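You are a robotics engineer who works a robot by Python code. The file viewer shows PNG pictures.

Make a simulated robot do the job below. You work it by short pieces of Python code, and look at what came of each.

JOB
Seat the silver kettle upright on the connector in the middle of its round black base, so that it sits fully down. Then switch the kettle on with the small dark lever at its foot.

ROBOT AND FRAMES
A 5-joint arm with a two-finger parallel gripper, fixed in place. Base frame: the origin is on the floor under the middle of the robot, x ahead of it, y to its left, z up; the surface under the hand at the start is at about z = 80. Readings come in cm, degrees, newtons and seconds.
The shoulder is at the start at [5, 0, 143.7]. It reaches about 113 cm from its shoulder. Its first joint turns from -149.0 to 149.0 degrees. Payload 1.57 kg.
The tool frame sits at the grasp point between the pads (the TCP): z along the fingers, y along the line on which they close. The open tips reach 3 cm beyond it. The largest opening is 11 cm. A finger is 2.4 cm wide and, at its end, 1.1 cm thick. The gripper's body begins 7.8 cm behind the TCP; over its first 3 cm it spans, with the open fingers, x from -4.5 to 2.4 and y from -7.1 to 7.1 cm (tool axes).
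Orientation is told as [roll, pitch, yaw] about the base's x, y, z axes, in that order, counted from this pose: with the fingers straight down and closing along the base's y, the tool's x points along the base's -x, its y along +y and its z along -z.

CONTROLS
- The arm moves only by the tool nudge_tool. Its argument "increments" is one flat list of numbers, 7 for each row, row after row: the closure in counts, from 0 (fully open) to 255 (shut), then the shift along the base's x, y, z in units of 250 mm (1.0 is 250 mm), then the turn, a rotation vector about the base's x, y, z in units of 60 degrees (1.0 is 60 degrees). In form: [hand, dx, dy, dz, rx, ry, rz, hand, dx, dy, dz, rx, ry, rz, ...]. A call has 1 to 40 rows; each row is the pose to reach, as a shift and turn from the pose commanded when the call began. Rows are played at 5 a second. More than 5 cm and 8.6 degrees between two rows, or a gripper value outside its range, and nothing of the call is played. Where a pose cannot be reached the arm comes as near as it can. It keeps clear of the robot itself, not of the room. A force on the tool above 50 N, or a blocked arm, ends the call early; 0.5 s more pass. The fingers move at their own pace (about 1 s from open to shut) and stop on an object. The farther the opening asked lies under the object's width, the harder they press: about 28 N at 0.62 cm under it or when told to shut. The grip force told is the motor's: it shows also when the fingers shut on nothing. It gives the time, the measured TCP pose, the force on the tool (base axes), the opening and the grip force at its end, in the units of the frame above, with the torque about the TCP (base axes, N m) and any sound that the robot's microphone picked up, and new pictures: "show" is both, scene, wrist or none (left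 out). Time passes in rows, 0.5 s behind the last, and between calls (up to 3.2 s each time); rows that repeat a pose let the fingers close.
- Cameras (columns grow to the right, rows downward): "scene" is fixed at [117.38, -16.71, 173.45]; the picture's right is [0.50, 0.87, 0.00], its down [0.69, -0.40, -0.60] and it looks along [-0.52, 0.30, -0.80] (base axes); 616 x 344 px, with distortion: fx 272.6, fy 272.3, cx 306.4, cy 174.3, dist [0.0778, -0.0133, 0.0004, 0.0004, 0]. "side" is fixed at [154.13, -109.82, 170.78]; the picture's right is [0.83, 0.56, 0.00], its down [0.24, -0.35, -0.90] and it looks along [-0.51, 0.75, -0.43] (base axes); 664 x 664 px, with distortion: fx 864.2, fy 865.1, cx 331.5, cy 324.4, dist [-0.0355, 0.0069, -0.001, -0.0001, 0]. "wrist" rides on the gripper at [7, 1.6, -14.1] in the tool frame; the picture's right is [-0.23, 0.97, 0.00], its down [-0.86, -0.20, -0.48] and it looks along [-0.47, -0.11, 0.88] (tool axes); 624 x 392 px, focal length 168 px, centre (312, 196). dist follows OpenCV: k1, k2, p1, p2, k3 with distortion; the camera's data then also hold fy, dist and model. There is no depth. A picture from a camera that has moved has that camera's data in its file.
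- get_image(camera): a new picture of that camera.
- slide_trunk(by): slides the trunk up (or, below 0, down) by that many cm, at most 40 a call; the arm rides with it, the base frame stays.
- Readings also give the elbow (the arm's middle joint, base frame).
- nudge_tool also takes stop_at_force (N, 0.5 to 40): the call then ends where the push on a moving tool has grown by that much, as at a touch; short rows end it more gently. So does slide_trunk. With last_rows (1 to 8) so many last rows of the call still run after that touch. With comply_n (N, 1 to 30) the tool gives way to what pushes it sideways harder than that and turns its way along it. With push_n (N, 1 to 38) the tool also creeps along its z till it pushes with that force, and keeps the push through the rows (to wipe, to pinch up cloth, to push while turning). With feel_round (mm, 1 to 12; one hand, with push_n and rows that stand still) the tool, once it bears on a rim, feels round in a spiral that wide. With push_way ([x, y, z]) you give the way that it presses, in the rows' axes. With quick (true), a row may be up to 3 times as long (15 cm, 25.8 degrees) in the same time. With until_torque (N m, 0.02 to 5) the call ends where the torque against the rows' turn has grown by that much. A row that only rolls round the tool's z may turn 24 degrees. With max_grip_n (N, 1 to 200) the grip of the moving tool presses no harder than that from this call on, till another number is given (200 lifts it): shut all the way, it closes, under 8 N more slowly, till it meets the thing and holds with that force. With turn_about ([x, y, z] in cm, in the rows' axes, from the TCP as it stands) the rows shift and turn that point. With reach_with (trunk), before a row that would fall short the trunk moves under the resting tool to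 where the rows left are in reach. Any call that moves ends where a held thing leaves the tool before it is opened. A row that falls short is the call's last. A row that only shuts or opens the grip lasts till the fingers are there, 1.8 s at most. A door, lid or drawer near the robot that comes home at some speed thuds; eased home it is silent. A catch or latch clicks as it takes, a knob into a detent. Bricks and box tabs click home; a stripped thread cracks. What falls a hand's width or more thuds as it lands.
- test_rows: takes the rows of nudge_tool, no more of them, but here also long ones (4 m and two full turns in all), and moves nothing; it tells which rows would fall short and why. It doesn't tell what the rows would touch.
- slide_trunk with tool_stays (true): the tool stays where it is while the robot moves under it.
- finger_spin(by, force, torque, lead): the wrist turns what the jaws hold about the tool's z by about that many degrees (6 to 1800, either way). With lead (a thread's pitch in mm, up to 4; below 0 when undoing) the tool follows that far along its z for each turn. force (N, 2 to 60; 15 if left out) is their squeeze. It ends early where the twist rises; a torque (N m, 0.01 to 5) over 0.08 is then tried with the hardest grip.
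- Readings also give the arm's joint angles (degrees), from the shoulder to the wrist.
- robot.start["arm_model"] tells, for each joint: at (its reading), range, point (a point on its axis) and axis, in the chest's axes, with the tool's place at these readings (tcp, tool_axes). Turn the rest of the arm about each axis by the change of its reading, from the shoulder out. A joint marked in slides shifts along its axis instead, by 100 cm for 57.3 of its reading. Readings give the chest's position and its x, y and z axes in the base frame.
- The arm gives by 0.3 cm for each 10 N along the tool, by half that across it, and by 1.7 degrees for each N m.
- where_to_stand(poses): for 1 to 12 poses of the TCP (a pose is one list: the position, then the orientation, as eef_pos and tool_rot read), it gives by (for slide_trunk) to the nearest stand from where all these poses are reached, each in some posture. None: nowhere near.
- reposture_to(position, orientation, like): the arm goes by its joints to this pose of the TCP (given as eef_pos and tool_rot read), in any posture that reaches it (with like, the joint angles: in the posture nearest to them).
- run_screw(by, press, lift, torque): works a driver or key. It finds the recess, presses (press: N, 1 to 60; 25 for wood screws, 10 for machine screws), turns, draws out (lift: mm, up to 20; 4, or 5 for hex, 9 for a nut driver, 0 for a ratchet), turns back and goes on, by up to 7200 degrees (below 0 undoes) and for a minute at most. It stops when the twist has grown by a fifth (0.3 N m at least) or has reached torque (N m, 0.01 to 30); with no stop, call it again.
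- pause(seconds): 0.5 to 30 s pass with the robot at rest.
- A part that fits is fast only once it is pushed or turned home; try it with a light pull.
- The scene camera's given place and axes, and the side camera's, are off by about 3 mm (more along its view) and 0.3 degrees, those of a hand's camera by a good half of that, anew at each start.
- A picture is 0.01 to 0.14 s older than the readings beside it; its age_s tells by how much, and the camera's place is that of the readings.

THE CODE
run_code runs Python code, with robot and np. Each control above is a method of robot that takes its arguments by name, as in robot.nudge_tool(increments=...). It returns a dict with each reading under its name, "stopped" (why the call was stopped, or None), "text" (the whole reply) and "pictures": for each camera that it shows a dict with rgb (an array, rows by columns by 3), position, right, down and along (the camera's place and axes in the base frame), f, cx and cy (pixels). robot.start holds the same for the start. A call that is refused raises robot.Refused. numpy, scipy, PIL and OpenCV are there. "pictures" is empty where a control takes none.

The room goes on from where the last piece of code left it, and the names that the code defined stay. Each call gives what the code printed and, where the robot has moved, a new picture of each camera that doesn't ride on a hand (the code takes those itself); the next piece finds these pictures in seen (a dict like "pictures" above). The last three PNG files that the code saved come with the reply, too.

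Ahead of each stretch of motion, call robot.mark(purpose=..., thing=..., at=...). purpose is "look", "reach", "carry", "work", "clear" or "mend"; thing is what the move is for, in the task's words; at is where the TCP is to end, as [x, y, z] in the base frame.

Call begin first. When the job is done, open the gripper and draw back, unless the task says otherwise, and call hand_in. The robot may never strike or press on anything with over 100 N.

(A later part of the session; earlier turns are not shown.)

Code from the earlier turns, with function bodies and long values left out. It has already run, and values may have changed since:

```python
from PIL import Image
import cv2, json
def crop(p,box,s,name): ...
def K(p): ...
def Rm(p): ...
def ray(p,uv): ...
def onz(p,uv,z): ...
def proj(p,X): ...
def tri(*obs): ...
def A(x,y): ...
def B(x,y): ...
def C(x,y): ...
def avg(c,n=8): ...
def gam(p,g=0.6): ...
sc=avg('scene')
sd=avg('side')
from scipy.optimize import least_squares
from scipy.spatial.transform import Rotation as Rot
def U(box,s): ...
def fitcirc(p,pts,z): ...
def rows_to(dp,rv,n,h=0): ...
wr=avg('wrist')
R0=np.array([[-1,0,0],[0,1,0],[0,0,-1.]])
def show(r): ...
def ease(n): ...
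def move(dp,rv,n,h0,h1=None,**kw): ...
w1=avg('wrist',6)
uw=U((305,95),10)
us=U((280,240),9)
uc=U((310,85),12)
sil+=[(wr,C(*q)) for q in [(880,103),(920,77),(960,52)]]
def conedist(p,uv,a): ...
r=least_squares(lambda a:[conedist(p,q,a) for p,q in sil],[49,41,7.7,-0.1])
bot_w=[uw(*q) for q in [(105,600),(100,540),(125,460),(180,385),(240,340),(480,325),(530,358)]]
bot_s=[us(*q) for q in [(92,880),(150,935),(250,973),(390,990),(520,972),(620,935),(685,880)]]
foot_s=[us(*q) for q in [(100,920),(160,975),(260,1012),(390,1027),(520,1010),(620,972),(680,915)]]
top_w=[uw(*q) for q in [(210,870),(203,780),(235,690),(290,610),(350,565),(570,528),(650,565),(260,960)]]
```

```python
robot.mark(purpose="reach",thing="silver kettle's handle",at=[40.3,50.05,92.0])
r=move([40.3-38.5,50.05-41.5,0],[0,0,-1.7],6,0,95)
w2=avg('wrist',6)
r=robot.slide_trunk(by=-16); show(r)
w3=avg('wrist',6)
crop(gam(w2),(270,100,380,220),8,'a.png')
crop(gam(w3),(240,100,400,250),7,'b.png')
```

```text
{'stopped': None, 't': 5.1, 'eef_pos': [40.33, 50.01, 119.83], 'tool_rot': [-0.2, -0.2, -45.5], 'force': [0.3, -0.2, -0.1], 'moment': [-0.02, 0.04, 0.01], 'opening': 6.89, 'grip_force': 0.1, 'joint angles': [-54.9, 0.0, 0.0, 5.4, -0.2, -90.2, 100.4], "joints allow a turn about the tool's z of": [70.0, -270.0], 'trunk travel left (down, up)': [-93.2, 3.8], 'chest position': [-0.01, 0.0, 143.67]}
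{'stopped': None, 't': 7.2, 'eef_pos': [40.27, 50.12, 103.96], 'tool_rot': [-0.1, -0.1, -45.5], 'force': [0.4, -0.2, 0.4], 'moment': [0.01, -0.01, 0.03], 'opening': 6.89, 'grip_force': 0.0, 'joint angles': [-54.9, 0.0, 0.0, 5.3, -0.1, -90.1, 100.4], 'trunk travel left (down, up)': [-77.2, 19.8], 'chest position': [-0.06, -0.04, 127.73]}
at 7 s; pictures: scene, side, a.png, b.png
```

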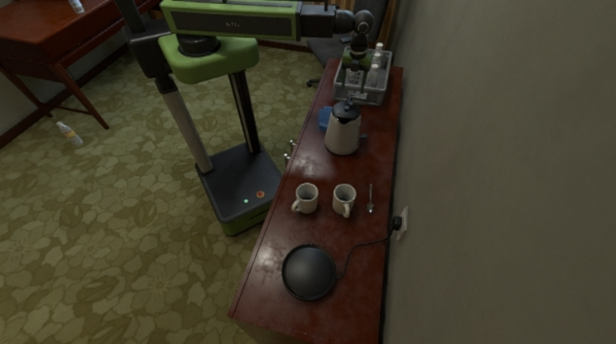

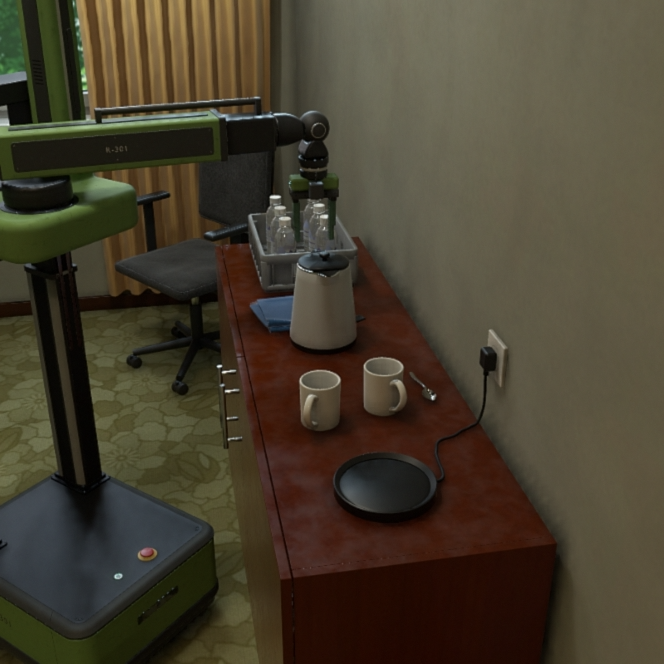

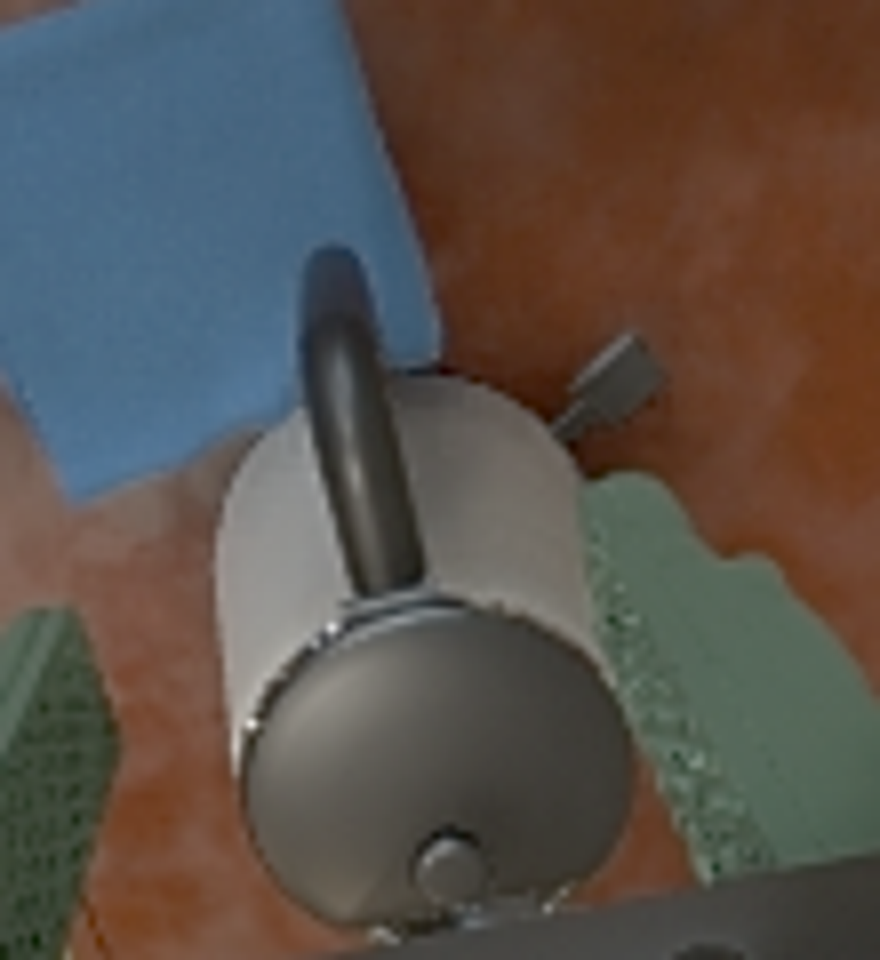

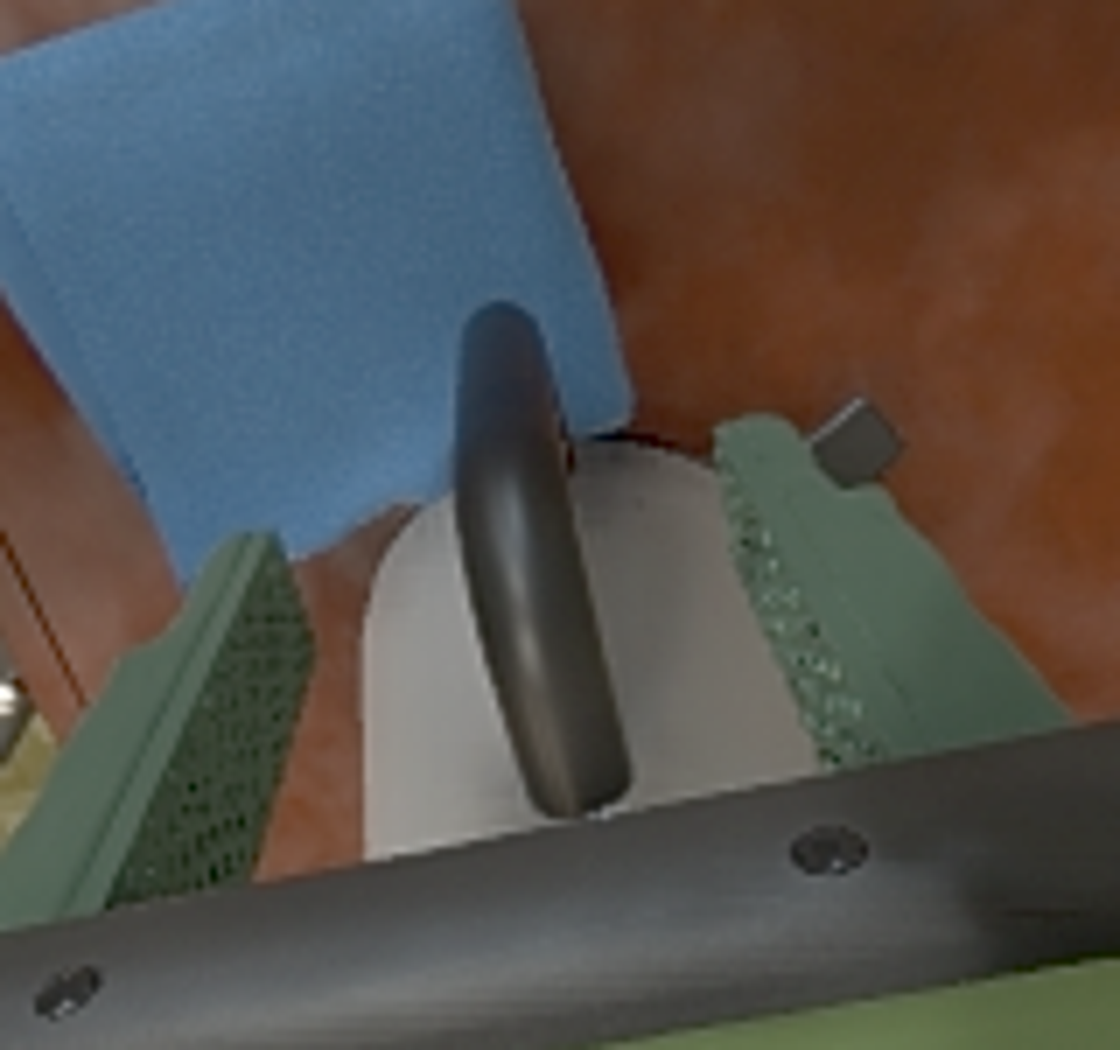

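```python
u2=U((270,100),8);u3=U((240,100),7)
hs=[(w1,uw(*q)) for q in [(372,505),(362,420),(352,320),(478,480),(474,400),(468,310),(455,230),(432,165),(400,122),(360,100),(315,90),(285,108),(270,160),(274,240),(282,320),(335,240)]]
hs+=[(w2,u2(*q)) for q in [(352,575),(330,500),(307,410),(299,340),(303,280),(330,245),(358,262),(378,330),(397,420),(416,500),(425,560)]]
hs+=[(w3,u3(*q)) for q in [(527,785),(495,690),(468,590),(454,490),(456,400),(465,330),(500,301),(535,325),(558,400),(578,520),(602,630),(630,750)]]
hs+=[(sd,us(318,82)),(sc,uc(478,118))]
def path(a):
    th,off,rb,zt,zb,c,rho,sl=a
    t=np.linspace(0,np.pi/2,25)
    pts=[np.c_[np.linspace(5,rb-c,40),np.full(40,zt)],np.c_[rb-c+c*np.sin(t),zt-c+c*np.cos(t)],np.c_[np.linspace(rb,rb+sl,60),np.linspace(zt-c,zb+c,60)],np.c_[rb+sl-c+c*np.cos(t),zb+c-c*np.sin(t)],np.c_[np.linspace(rb+sl-c,6,40),np.full(40,zb)]]
    q=np.vstack(pts); e=np.array([np.cos(np.radians(th)),np.sin(np.radians(th))]); n=np.array([-e[1],e[0]])
    return np.c_[np.array([48.85,41.25])+off*n+np.outer(q[:,0],e),q[:,1]]
rays=[ray(p,q) for p,q in hs]
def res(a):
    X=path(a); return np.array([np.min(np.linalg.norm(np.cross(X-o,v),axis=1))-a[6] for o,v in rays])
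for x0 in ([134.3,0,12.3,97,85,2.5,1.1,0],[134.3,0,12.,96,84,3.5,1.1,0.5]):
    r=least_squares(res,x0,diff_step=1e-3,loss='soft_l1',f_scale=.1); print(r.x.round(2),r.cost,r.fun.round(2))
ha=r.x
print('lever corners',tri((w1,uw(680,250)),(w2,u2(637,333)),(w3,u3(862,397))),tri((w1,uw(720,315)),(w2,u2(667,380)),(w3,u3(905,445))),tri((w1,uw(598,315)),(w2,u2(572,383))),tri((w1,uw(640,388)),(w2,u2(607,428))))
print('knob',tri((w1,uw(505,895)),(w2,u2(451,873)),(sd,B(340,133))))
print('cloth corner',tri((w2,u2(78,500)),(w1,C(595,283))))
def overlay(p,box,s,curves,name,g=0.6):
    im=np.array(Image.fromarray(gam(p,g)).crop(box).resize(((box[2]-box[0])*s,(box[3]-box[1])*s),Image.BICUBIC))
    cols=[(255,0,0),(0,255,0),(255,255,0),(0,255,255),(255,0,255),(255,255,255)]
    for i,X in enumerate(curves):
        uv=(proj(p,X)-np.array(box[:2])+.5)*s-.5
        for q in uv: cv2.circle(im,(int(round(q[0])),int(round(q[1]))),1,cols[i%6],-1)
    Image.fromarray(im).save(name)
def Rtool(rot): return Rot.from_euler('xyz',rot,degrees=True).as_matrix()@R0
T=Rtool([-0.1,-0.1,-45.5]);p0=np.array([40.27,50.12,103.96])
pads=[np.array([p0+T@np.array([x,y,z]) for x in np.linspace(-1.2,1.2,12) for y in(-3.445,3.445)]) for z in (3,0,-3,-5)]
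overlay(w3,(240,100,400,250),7,[path(ha)]+pads,'a.png')
```

```text
[ 1.3549e+02 -8.0000e-02  1.2180e+01  9.8500e+01  8.2470e+01  2.9800e+00
  1.0200e+00  2.1000e-01] 0.2796719093640999 [ 0.2   0.18 -0.23 -0.07  0.01  0.07  0.06 -0.04 -0.1   0.08  0.14  0.01
 -0.05  0.02  0.13 -0.4  -0.16 -0.1  -0.05 -0.07  0.    0.02 -0.05  0.02
 -0.04  0.32  0.19 -0.05  0.03  0.04 -0.03 -0.   -0.03 -0.45 -0.22 -0.09
  0.01  0.17  0.17 -0.03  0.59]
[ 1.3552e+02 -9.0000e-02  1.2230e+01  9.8560e+01  8.2430e+01  3.2200e+00
  1.0200e+00  1.8000e-01] 0.2805925255747129 [ 0.22  0.19 -0.22 -0.08 -0.    0.06  0.07 -0.03 -0.12  0.05  0.13  0.02
 -0.04  0.03  0.13 -0.39 -0.16 -0.1  -0.04 -0.08 -0.    0.04 -0.04  0.02
 -0.04  0.32  0.19 -0.05  0.03  0.04 -0.02 -0.01 -0.03 -0.43 -0.21 -0.09
  0.02  0.18  0.17 -0.03  0.62]
lever corners (array([50.69, 53.61, 82.95]), [0.14, 0.28, 0.23]) (array([52.76, 52.98, 82.94]), [0.11, 0.12, 0.1]) (array([49.98, 51.09, 82.29]), [0.02, 0.02]) (array([52.44, 50.32, 81.65]), [0.09, 0.09])
knob (array([ 49.82,  40.35, 102.48]), [0.06, 0.11, 0.08])
cloth corner (array([36.01, 36.73, 81.1 ]), [0.01, 0.01])
at 7 s; pictures: a.png
```

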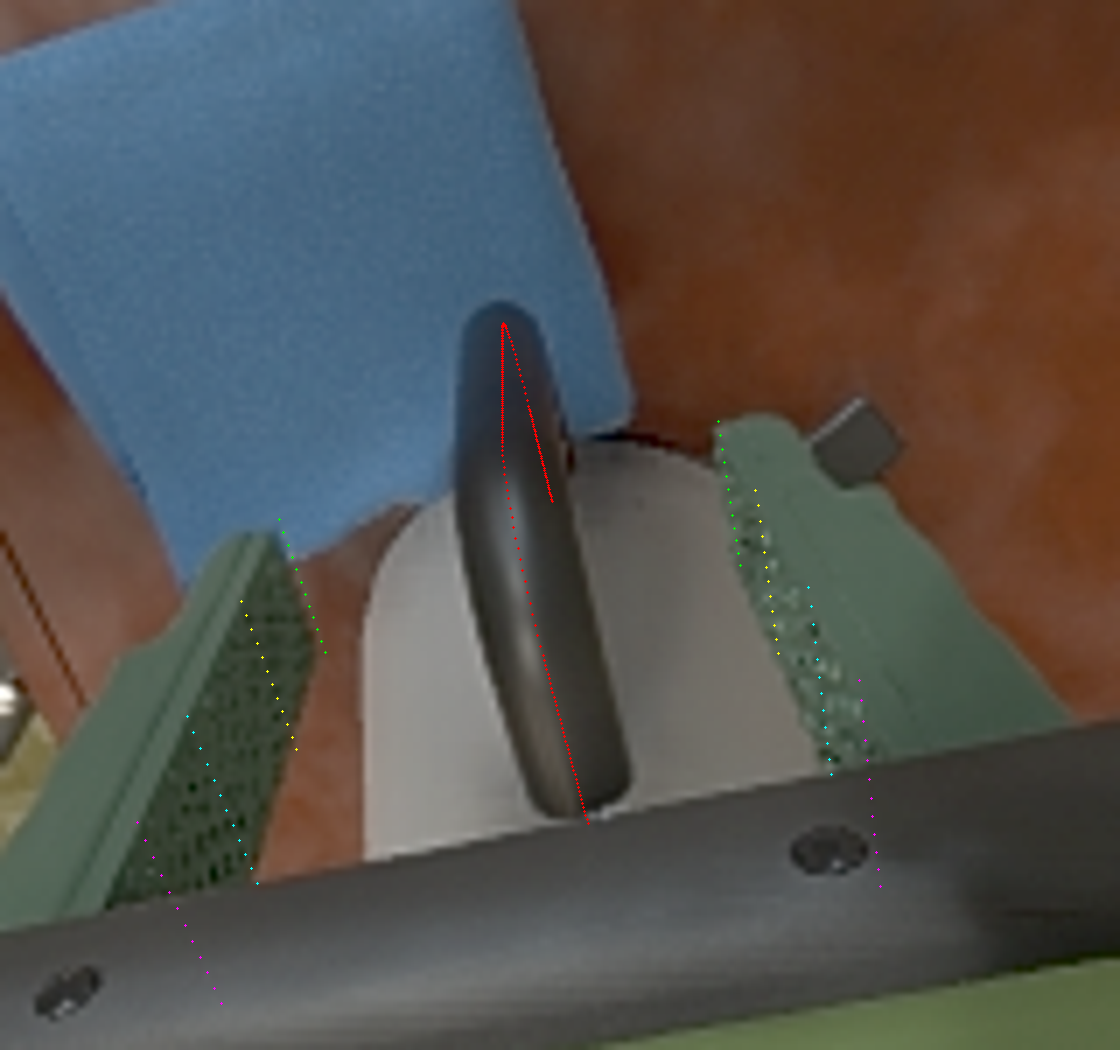

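```python
robot.mark(purpose="reach",thing="silver kettle's handle",at=[40.3,50.05,92.6])
r=robot.slide_trunk(by=-11.3); show(r)
w4=avg('wrist',6)
if r['stopped'] is None and np.linalg.norm(r['force'])<3:
    r=robot.nudge_tool(increments=[255,0,0,0,0,0,0]*2); show(r)
w5=avg('wrist',6)
overlay(w4,(200,80,440,260),5,[path(ha)],'a.png')
overlay(w5,(200,80,440,260),5,[path(ha)],'b.png')
```

```text
{'stopped': None, 't': 9.0, 'eef_pos': [40.28, 50.07, 92.43], 'tool_rot': [-0.1, -0.1, -45.5], 'force': [0.4, -0.3, -0.5], 'moment': [0.0, -0.03, 0.02], 'opening': 6.89, 'grip_force': 0.1, 'joint angles': [-54.9, 0.0, 0.0, 5.3, -0.1, -90.1, 100.4], 'trunk travel left (down, up)': [-65.9, 31.1], 'chest position': [-0.02, -0.03, 116.25]}
{'stopped': None, 't': 9.9, 'eef_pos': [40.17, 50.11, 92.56], 'tool_rot': [-0.1, -0.1, -45.5], 'force': [-2.4, 1.6, 2.9], 'mean force': [-0.84, 0.09, 0.7], 'moment': [0.02, -0.01, 0.0], 'opening': 2.36, 'grip_force': 27.9, 'joint angles': [-54.8, 0.0, 0.0, 5.3, -0.1, -90.1, 100.4], "joints allow a turn about the tool's z of": [70.0, -270.0], 'trunk travel left (down, up)': [-65.9, 31.1], 'chest position': [-0.06, 0.07, 116.42]}
at 10 s; pictures: scene, side, a.png, b.png
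```

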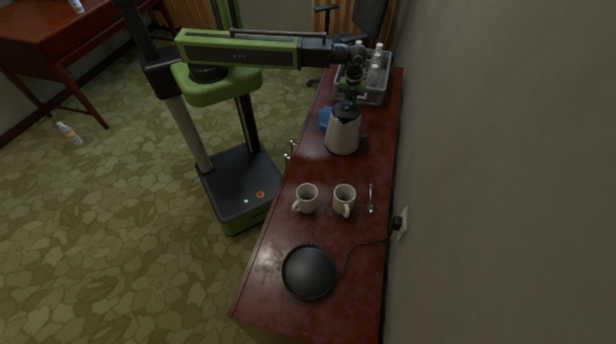

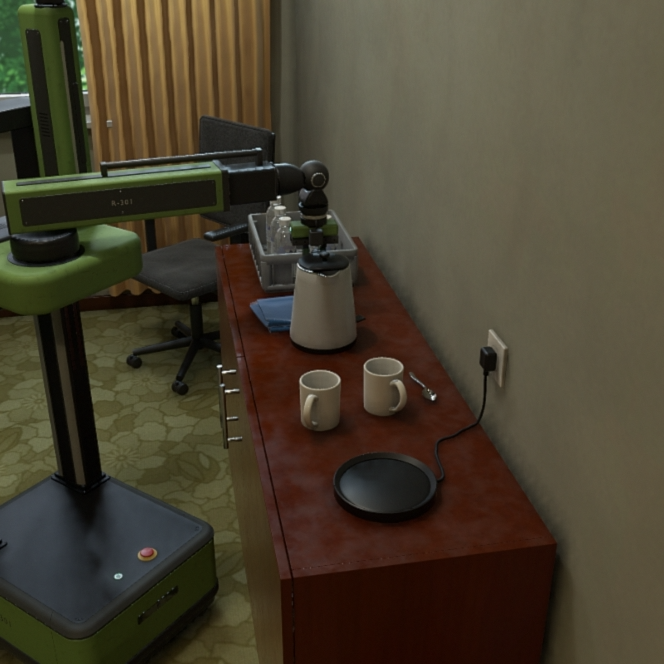

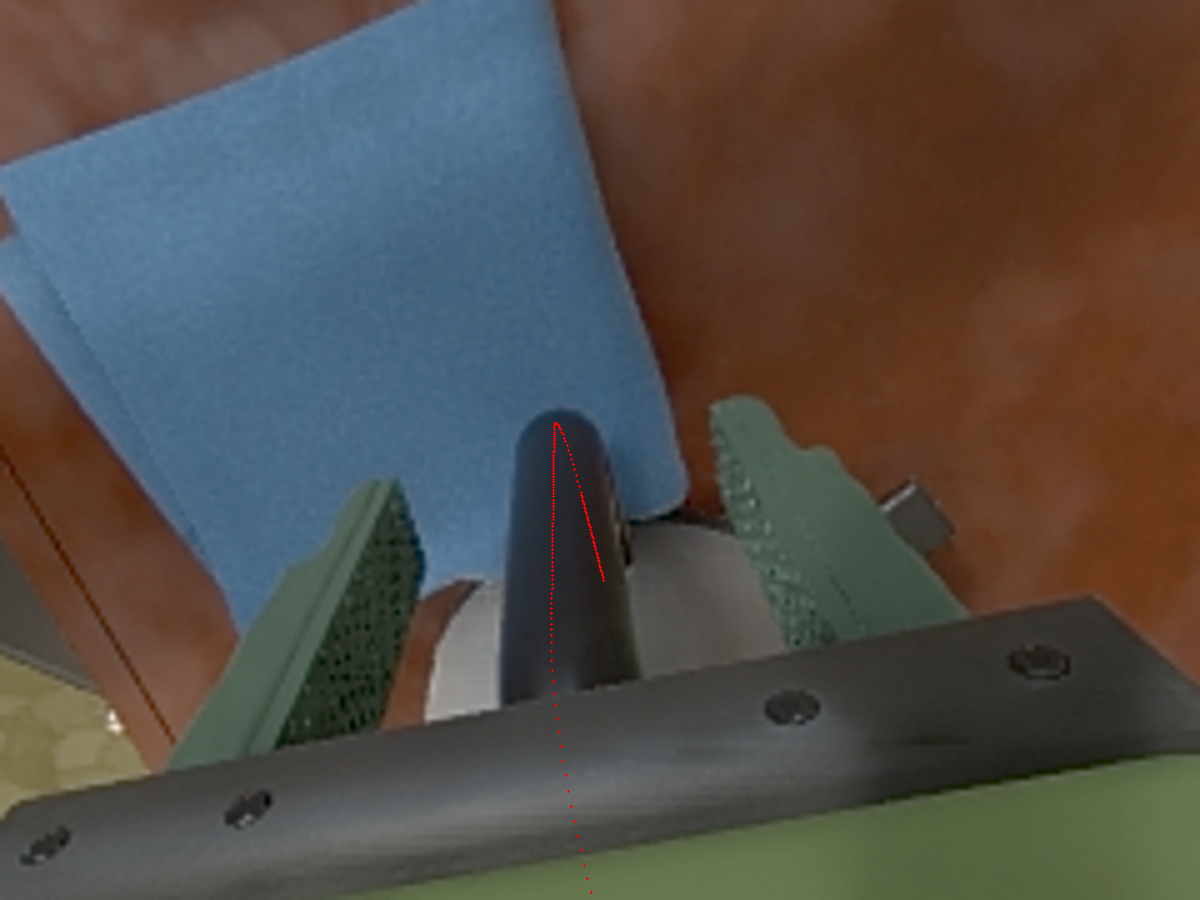

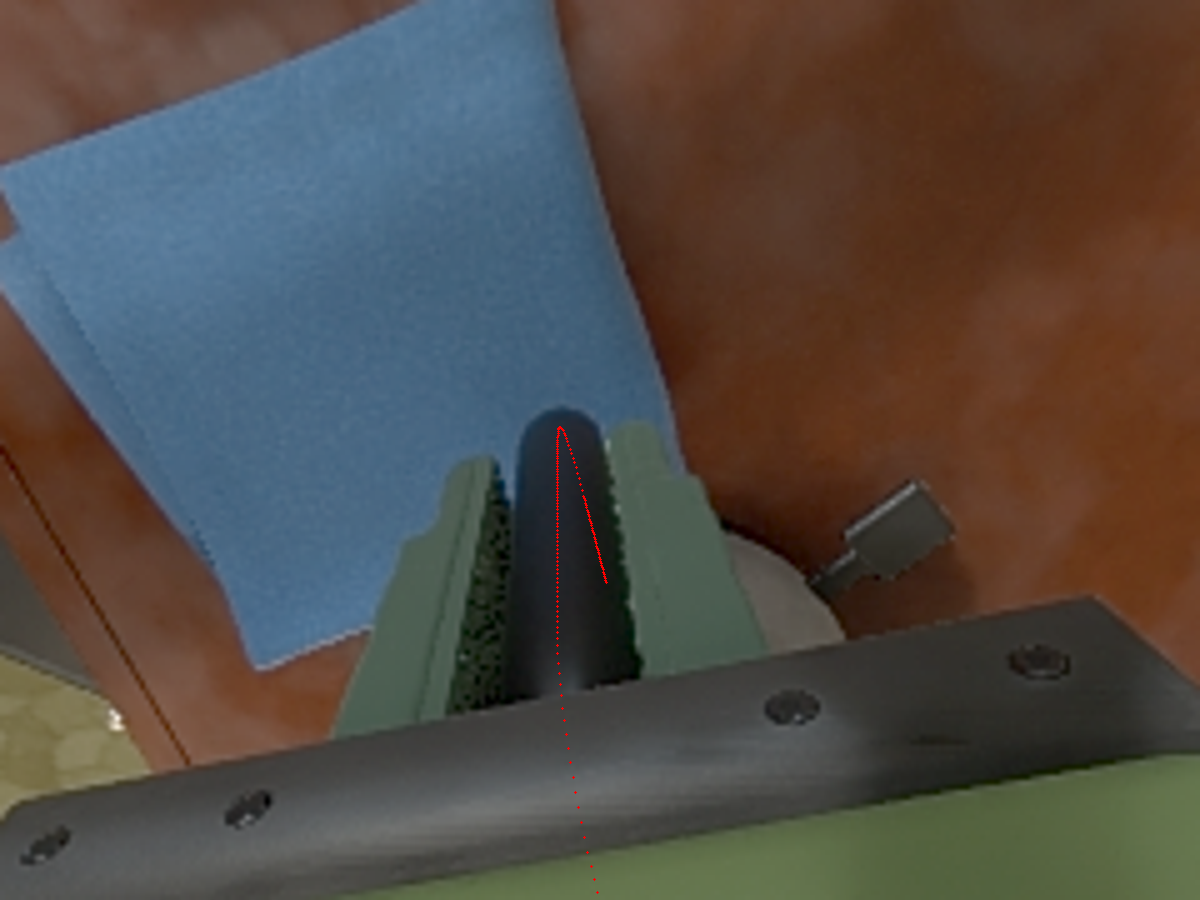

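```python
sd5=avg('side',6); sc5=avg('scene',6)
robot.mark(purpose="carry",thing="silver kettle",at=[79.3,-1.3,93.8])
r=robot.slide_trunk(by=3); show(r)
w6=avg('wrist',6); sd6=avg('side',6)
crop(gam(w6),(200,80,440,260),5,'a.png')
crop(np.hstack([gam(sd5)[215:365,270:380],gam(sd6)[215:365,270:380]]),(0,0,220,150),6,'b.png')
```

```text
{'stopped': None, 't': 10.9, 'eef_pos': [40.35, 50.04, 95.76], 'tool_rot': [-0.3, 0.3, -45.7], 'force': [1.9, -0.5, -9.7], 'moment': [0.03, 0.12, -0.05], 'opening': 2.39, 'grip_force': 27.9, 'joint angles': [-54.6, 0.0, 0.0, 5.3, 0.4, -90.1, 100.2], 'trunk travel left (down, up)': [-68.9, 28.1], 'chest position': [-0.02, -0.04, 119.69]}
at 11 s; pictures: scene, side, a.png, b.png
```

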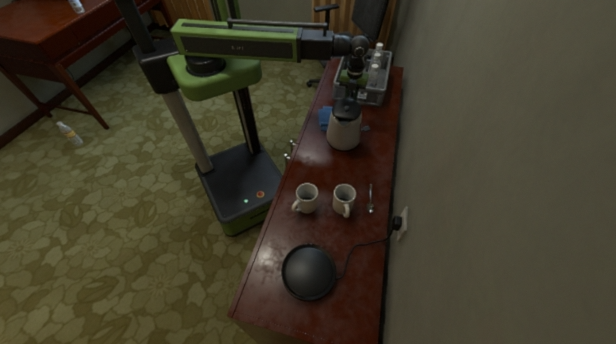

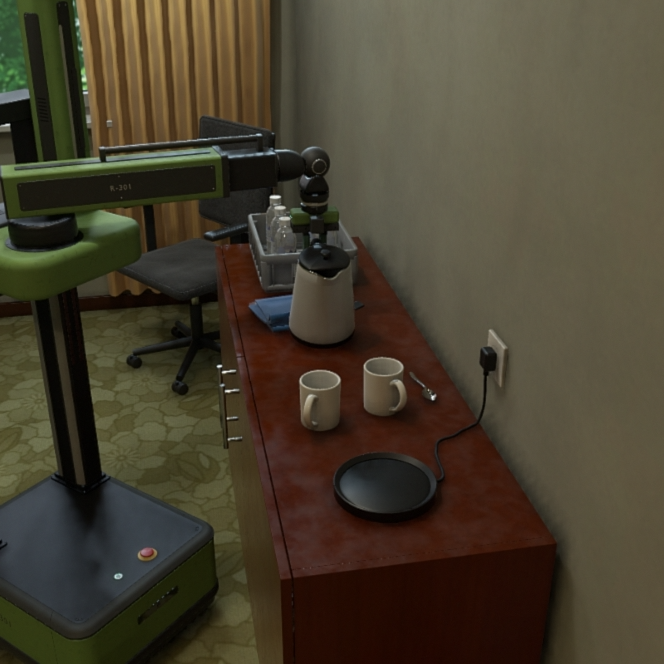

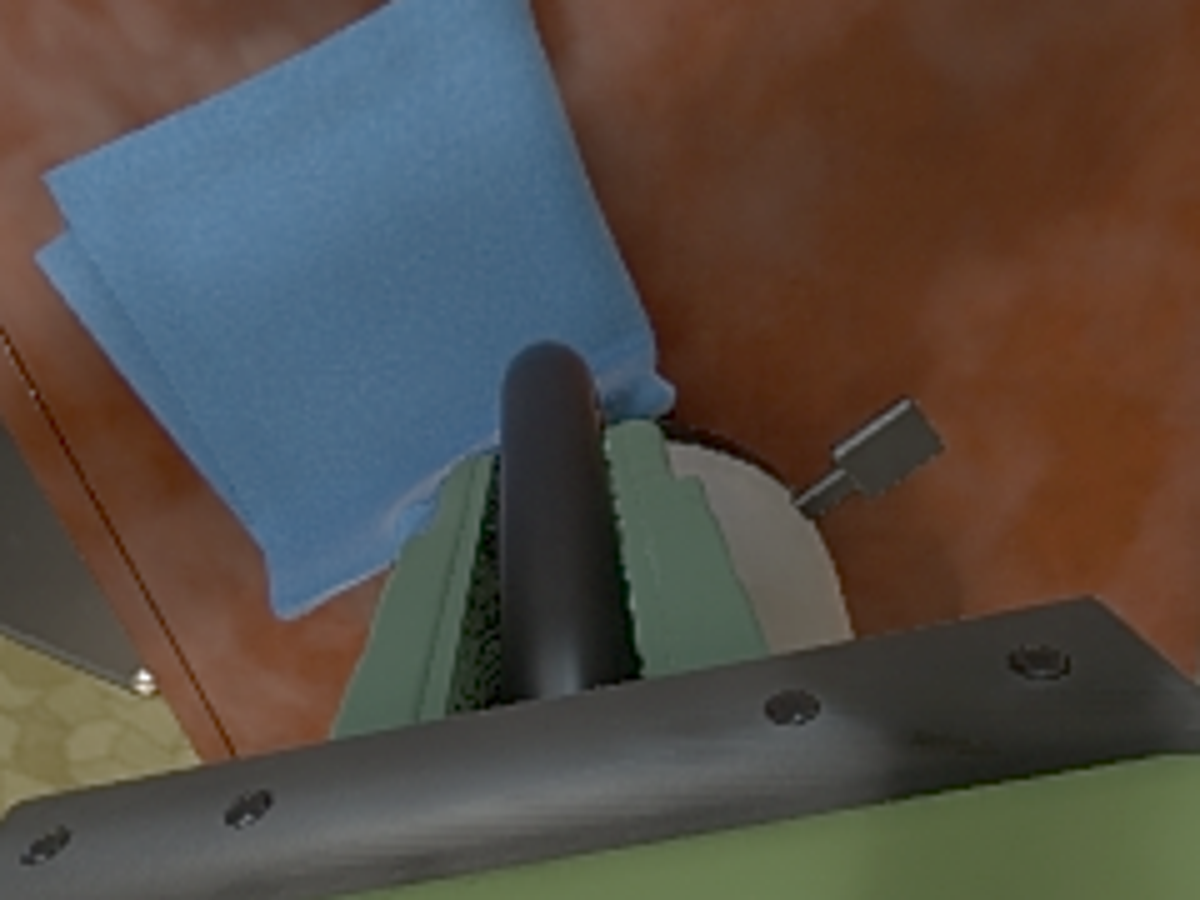

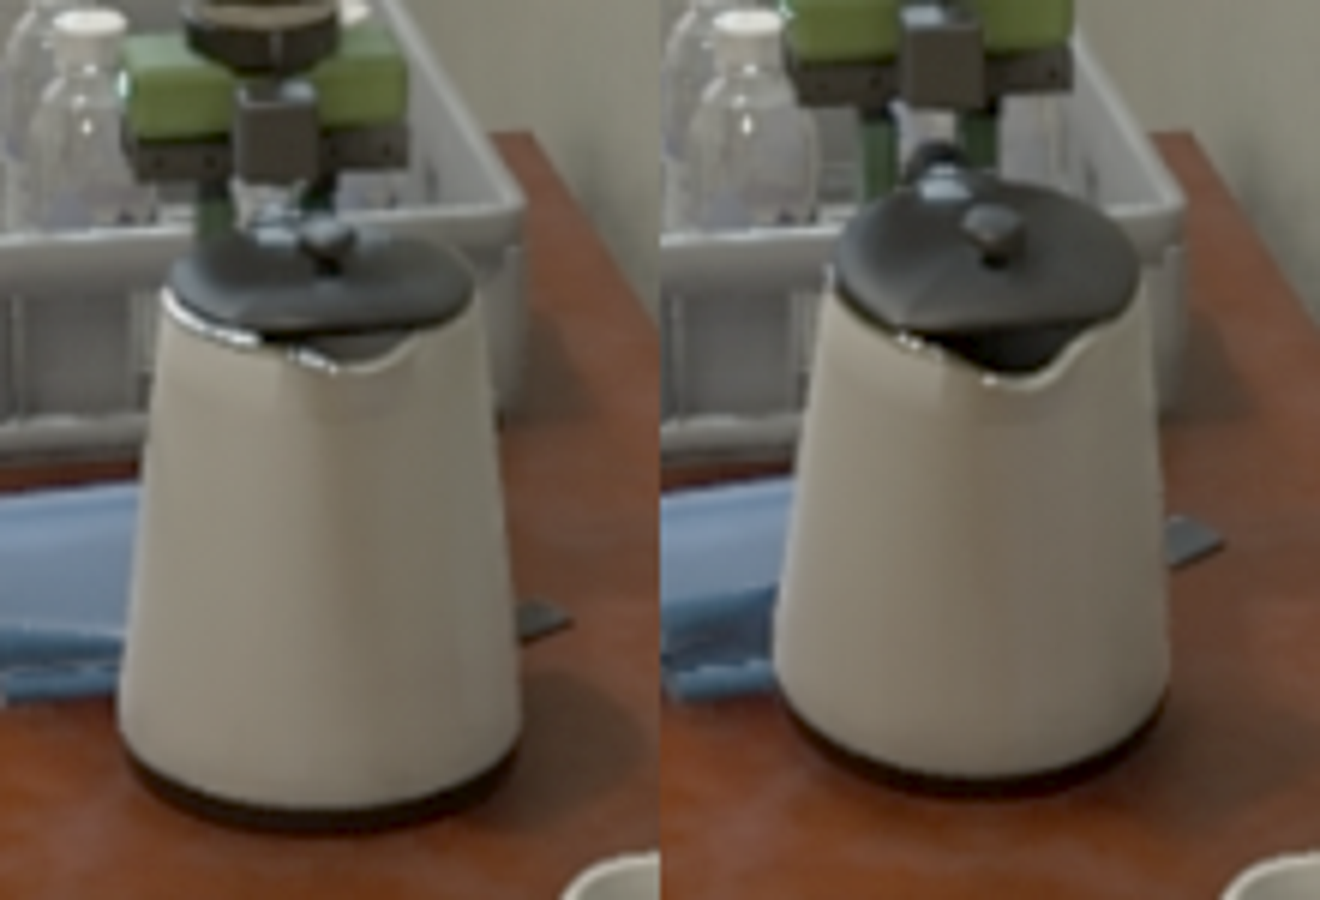

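```python
r=robot.pause(seconds=0.5); print(r['text'])
w7=avg('wrist',6); sd7=avg('side',6); sc7=avg('scene',6)
crop(gam(w7),(200,80,440,260),5,'a.png')
crop(np.hstack([gam(sd5)[215:365,240:380],gam(sd7)[215:365,240:380]]),(0,0,280,150),5,'b.png')
crop(np.hstack([gam(sc5)[75:165,310:380],gam(sc7)[75:165,310:380]]),(0,0,140,90),10,'c.png')
```

```text
t: 11.4
eef_pos: [40.36, 50.05, 95.79]
tool_rot: [-0.3, 0.3, -45.7]
force: [1.5, -1.3, -10.1]
mean force: [1.47, -1.2, -10.14]
moment: [0.14, 0.2, -0.03]
opening: 2.38
grip_force: 28.1
joint angles: [-54.6, 0.0, 0.0, 5.3, 0.4, -90.1, 100.2]
elbow: [34.77, 41.67, 119.84]
trunk travel left (down, up): [-68.9, 28.1]
chest position: [-0.01, -0.04, 119.72]
chest axes: [[1.0, 0.0, -0.0004], [0.0, 1.0, -0.0003], [0.0004, 0.0003, 1.0]]
at 11 s; pictures: scene, side, a.png, b.png, c.png
```

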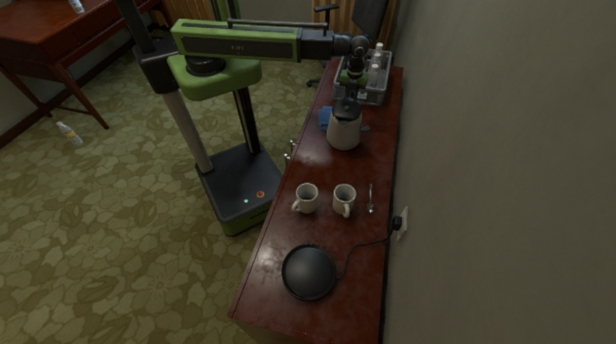

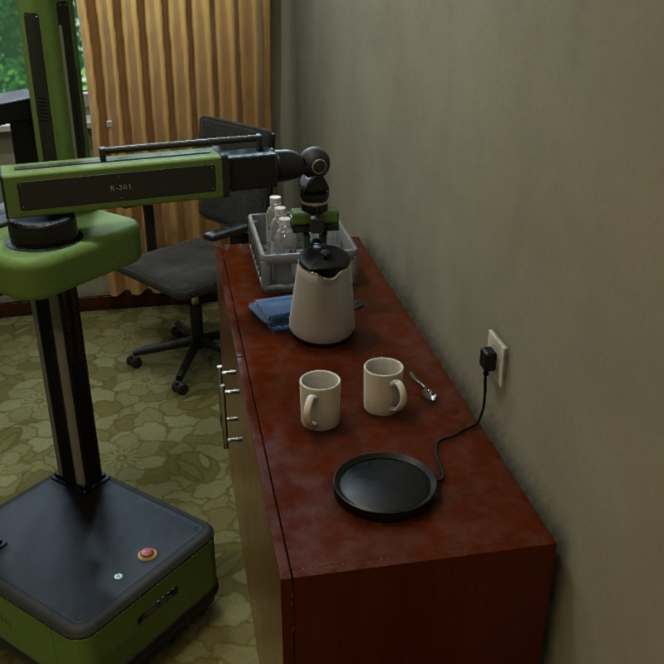

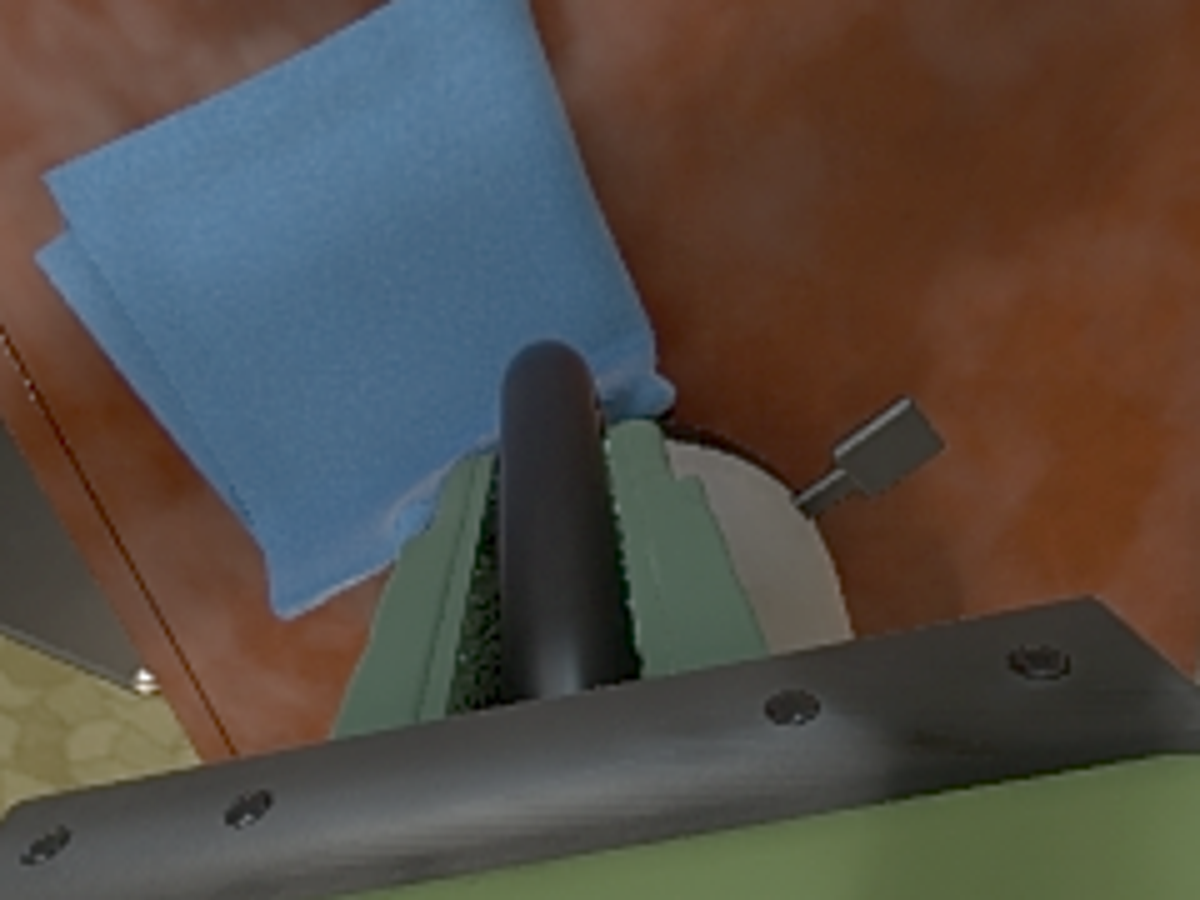

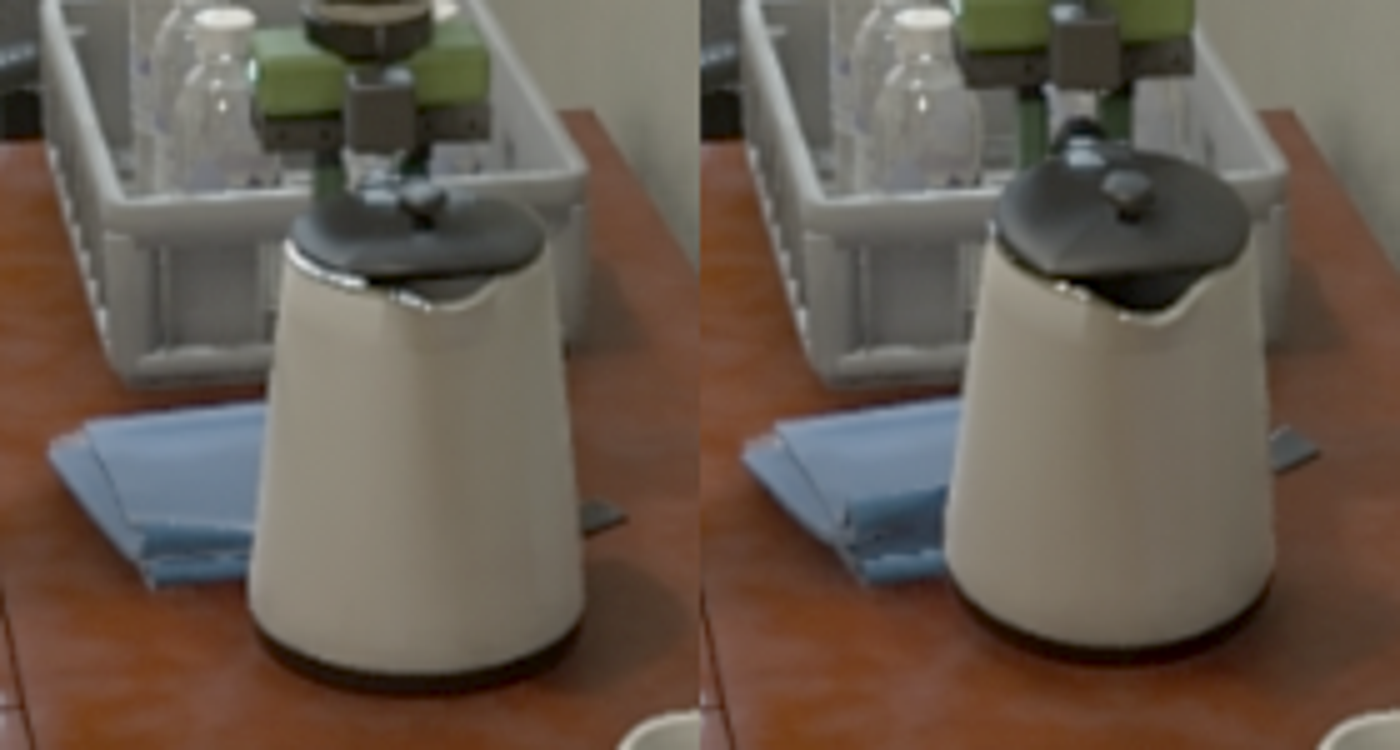

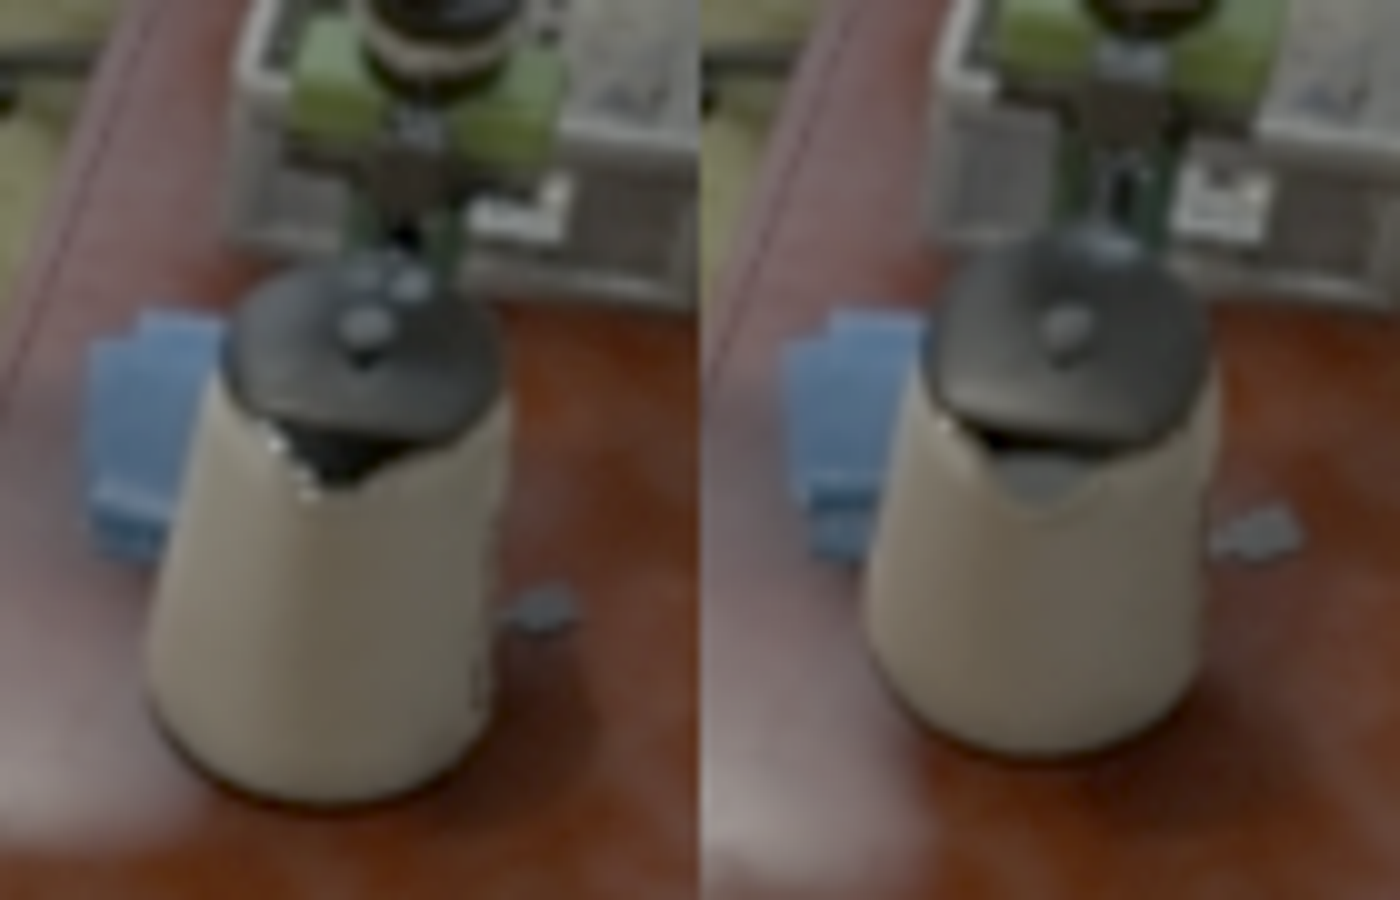

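```python
u5=U((200,80),5)
def S5(x,y): return U((240,215),5)(x,y)
def S7(x,y): return U((240,215),5)(x-700,y)
def C5(x,y): return U((310,75),10)(x,y)
def C7(x,y): return U((310,75),10)(x-700,y)
L1=tri((w1,uw(680,250)),(w2,u2(637,333)),(w3,u3(862,397)),(w5,u5(918,480)))
L2=tri((w1,uw(720,315)),(w2,u2(667,380)),(w3,u3(905,445)),(w5,u5(956,532)),(sd5,S5(627,517)))
print(L1,L2)
feat={'knob':(np.array([49.82,40.35,102.4]),[(sd5,S5(423,193),sd7,S7(1128,187)),(sc5,C5(368,328),sc7,C7(1068,325))]),
'spout':(np.array([54.6,35.8,99.4]),[(sd5,S5(450,308),sd7,S7(1150,322)),(sc5,C5(335,497),sc7,C7(1035,512))]),
'L1':(L1[0],[(w5,u5(918,480),w7,u5(907,398))]),
'L2':(L2[0],[(w5,u5(956,532),w7,u5(945,444)),(sd5,S5(627,517),sd7,S7(1321,452)),(sc5,C5(580,615),sc7,C7(1303,535))]),
'foot':(np.array([53.3,35.0,80.2]),[(sd5,S5(420,692),sd7,S7(1115,662))]),
'hinge':(np.array([44.7,45.4,100]),[(sd5,S5(380,192),sd7,S7(1085,158))])}
def tf(a,X): return Rot.from_rotvec(np.radians(a[:3])).apply(X-np.array([40.2,50.1,92.56]))+np.array([40.2,50.1,92.56])+a[3:]
def rr(a):
    o=[]
    for k,(X,obs) in feat.items():
        for p,q,p2,q2 in obs:
            d=np.linalg.norm(X-p['position'])/p['f']
            o+=list(((proj(p2,tf(a,X))[0]-proj(p,X)[0])-(np.array(q2)-np.array(q)))*d)
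    return np.array(o)
r=least_squares(rr,np.zeros(6)); print(r.x.round(2),r.fun.round(2))
a7=r.x
e=np.array([np.cos(np.radians(134.5)),np.sin(np.radians(134.5)),0])
rel=a7[3:]-np.array([40.36-40.17,50.05-50.11,95.79-92.56]); print('slip at TCP: outward',rel@e,'up',rel[2])
```

```text
(array([50.73, 53.62, 82.82]), [0.14, 0.27, 0.25, 0.02]) (array([52.98, 52.94, 82.47]), [0.16, 0.13, 0.11, 0.19, 0.11])
[ 7.92  7.05  0.27 -0.39  0.46  3.38] [-0.03 -0.05 -0.07  0.19  0.15 -0.08 -0.02 -0.02  0.13 -0.15  0.04 -0.
 -0.06 -0.07 -0.1   0.22 -0.06  0.01 -0.13 -0.14]
slip at TCP: outward 0.7791780865578237 up 0.15411735610645083
at 11 s; pictures: none, as the robot has not moved
```

```python
kc0=np.array([48.85,41.25,0])
def rz(X): X=np.array(X); return np.round([(X-kc0)@e,(X-kc0)@np.array([-e[1],e[0],0]),X[2]],2)
def untf(p,a):
    q=dict(p); R=Rot.from_rotvec(np.radians(a[:3])).inv(); c=np.array([40.2,50.1,92.56])
    q['position']=R.apply(np.array(p['position'])-c-a[3:])+c
    for k in('right','down','along'): q[k]=R.apply(p[k])
    return q
sd7k=untf(sd7,a7); sc7k=untf(sc7,a7); w7k=untf(w7,a7)
for nm,X in [('hingeL',tri((w1,uw(380,526)),(w2,u2(345,604)))),('hingeR',tri((w1,uw(517,498)),(w2,u2(440,592)))),('hinge mid',tri((w1,uw(448,512)),(w2,u2(392,597)),(sd5,S5(382,190)),(sd7k,S7(1085,155))))]: print(nm,rz(X[0]),X[1])
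def ring(r,z,c=kc0,n=150):
    t=np.linspace(0,2*np.pi,n); return np.c_[c[0]+r*np.cos(t),c[1]+r*np.sin(t),np.full(n,z)]
nn=np.array([-e[1],e[0],0])
def bar(r,z,w=1.2): return np.array([kc0+r*e+l*nn+[0,0,z] for l in np.linspace(-w,w,15)])
cur=[path(ha),ring(6.0,99.5),bar(6,100.4),bar(10,99.0),bar(10,98.0)]
overlay(sd7k,(285,205,365,295),11,cur,'a.png')
overlay(sd5,(285,205,365,295),11,cur,'b.png')
overlay(w1,(305,95,390,210),9,cur,'c.png')
```

```text
hingeL [ 5.74  1.22 98.78] [0.07, 0.07]
hingeR [ 5.95 -1.43 99.78] [0.01, 0.01]
hinge mid [ 6.09  0.35 99.82] [0.41, 0.47, 0.45, 0.42]
at 11 s; pictures: a.png, b.png, c.png
```

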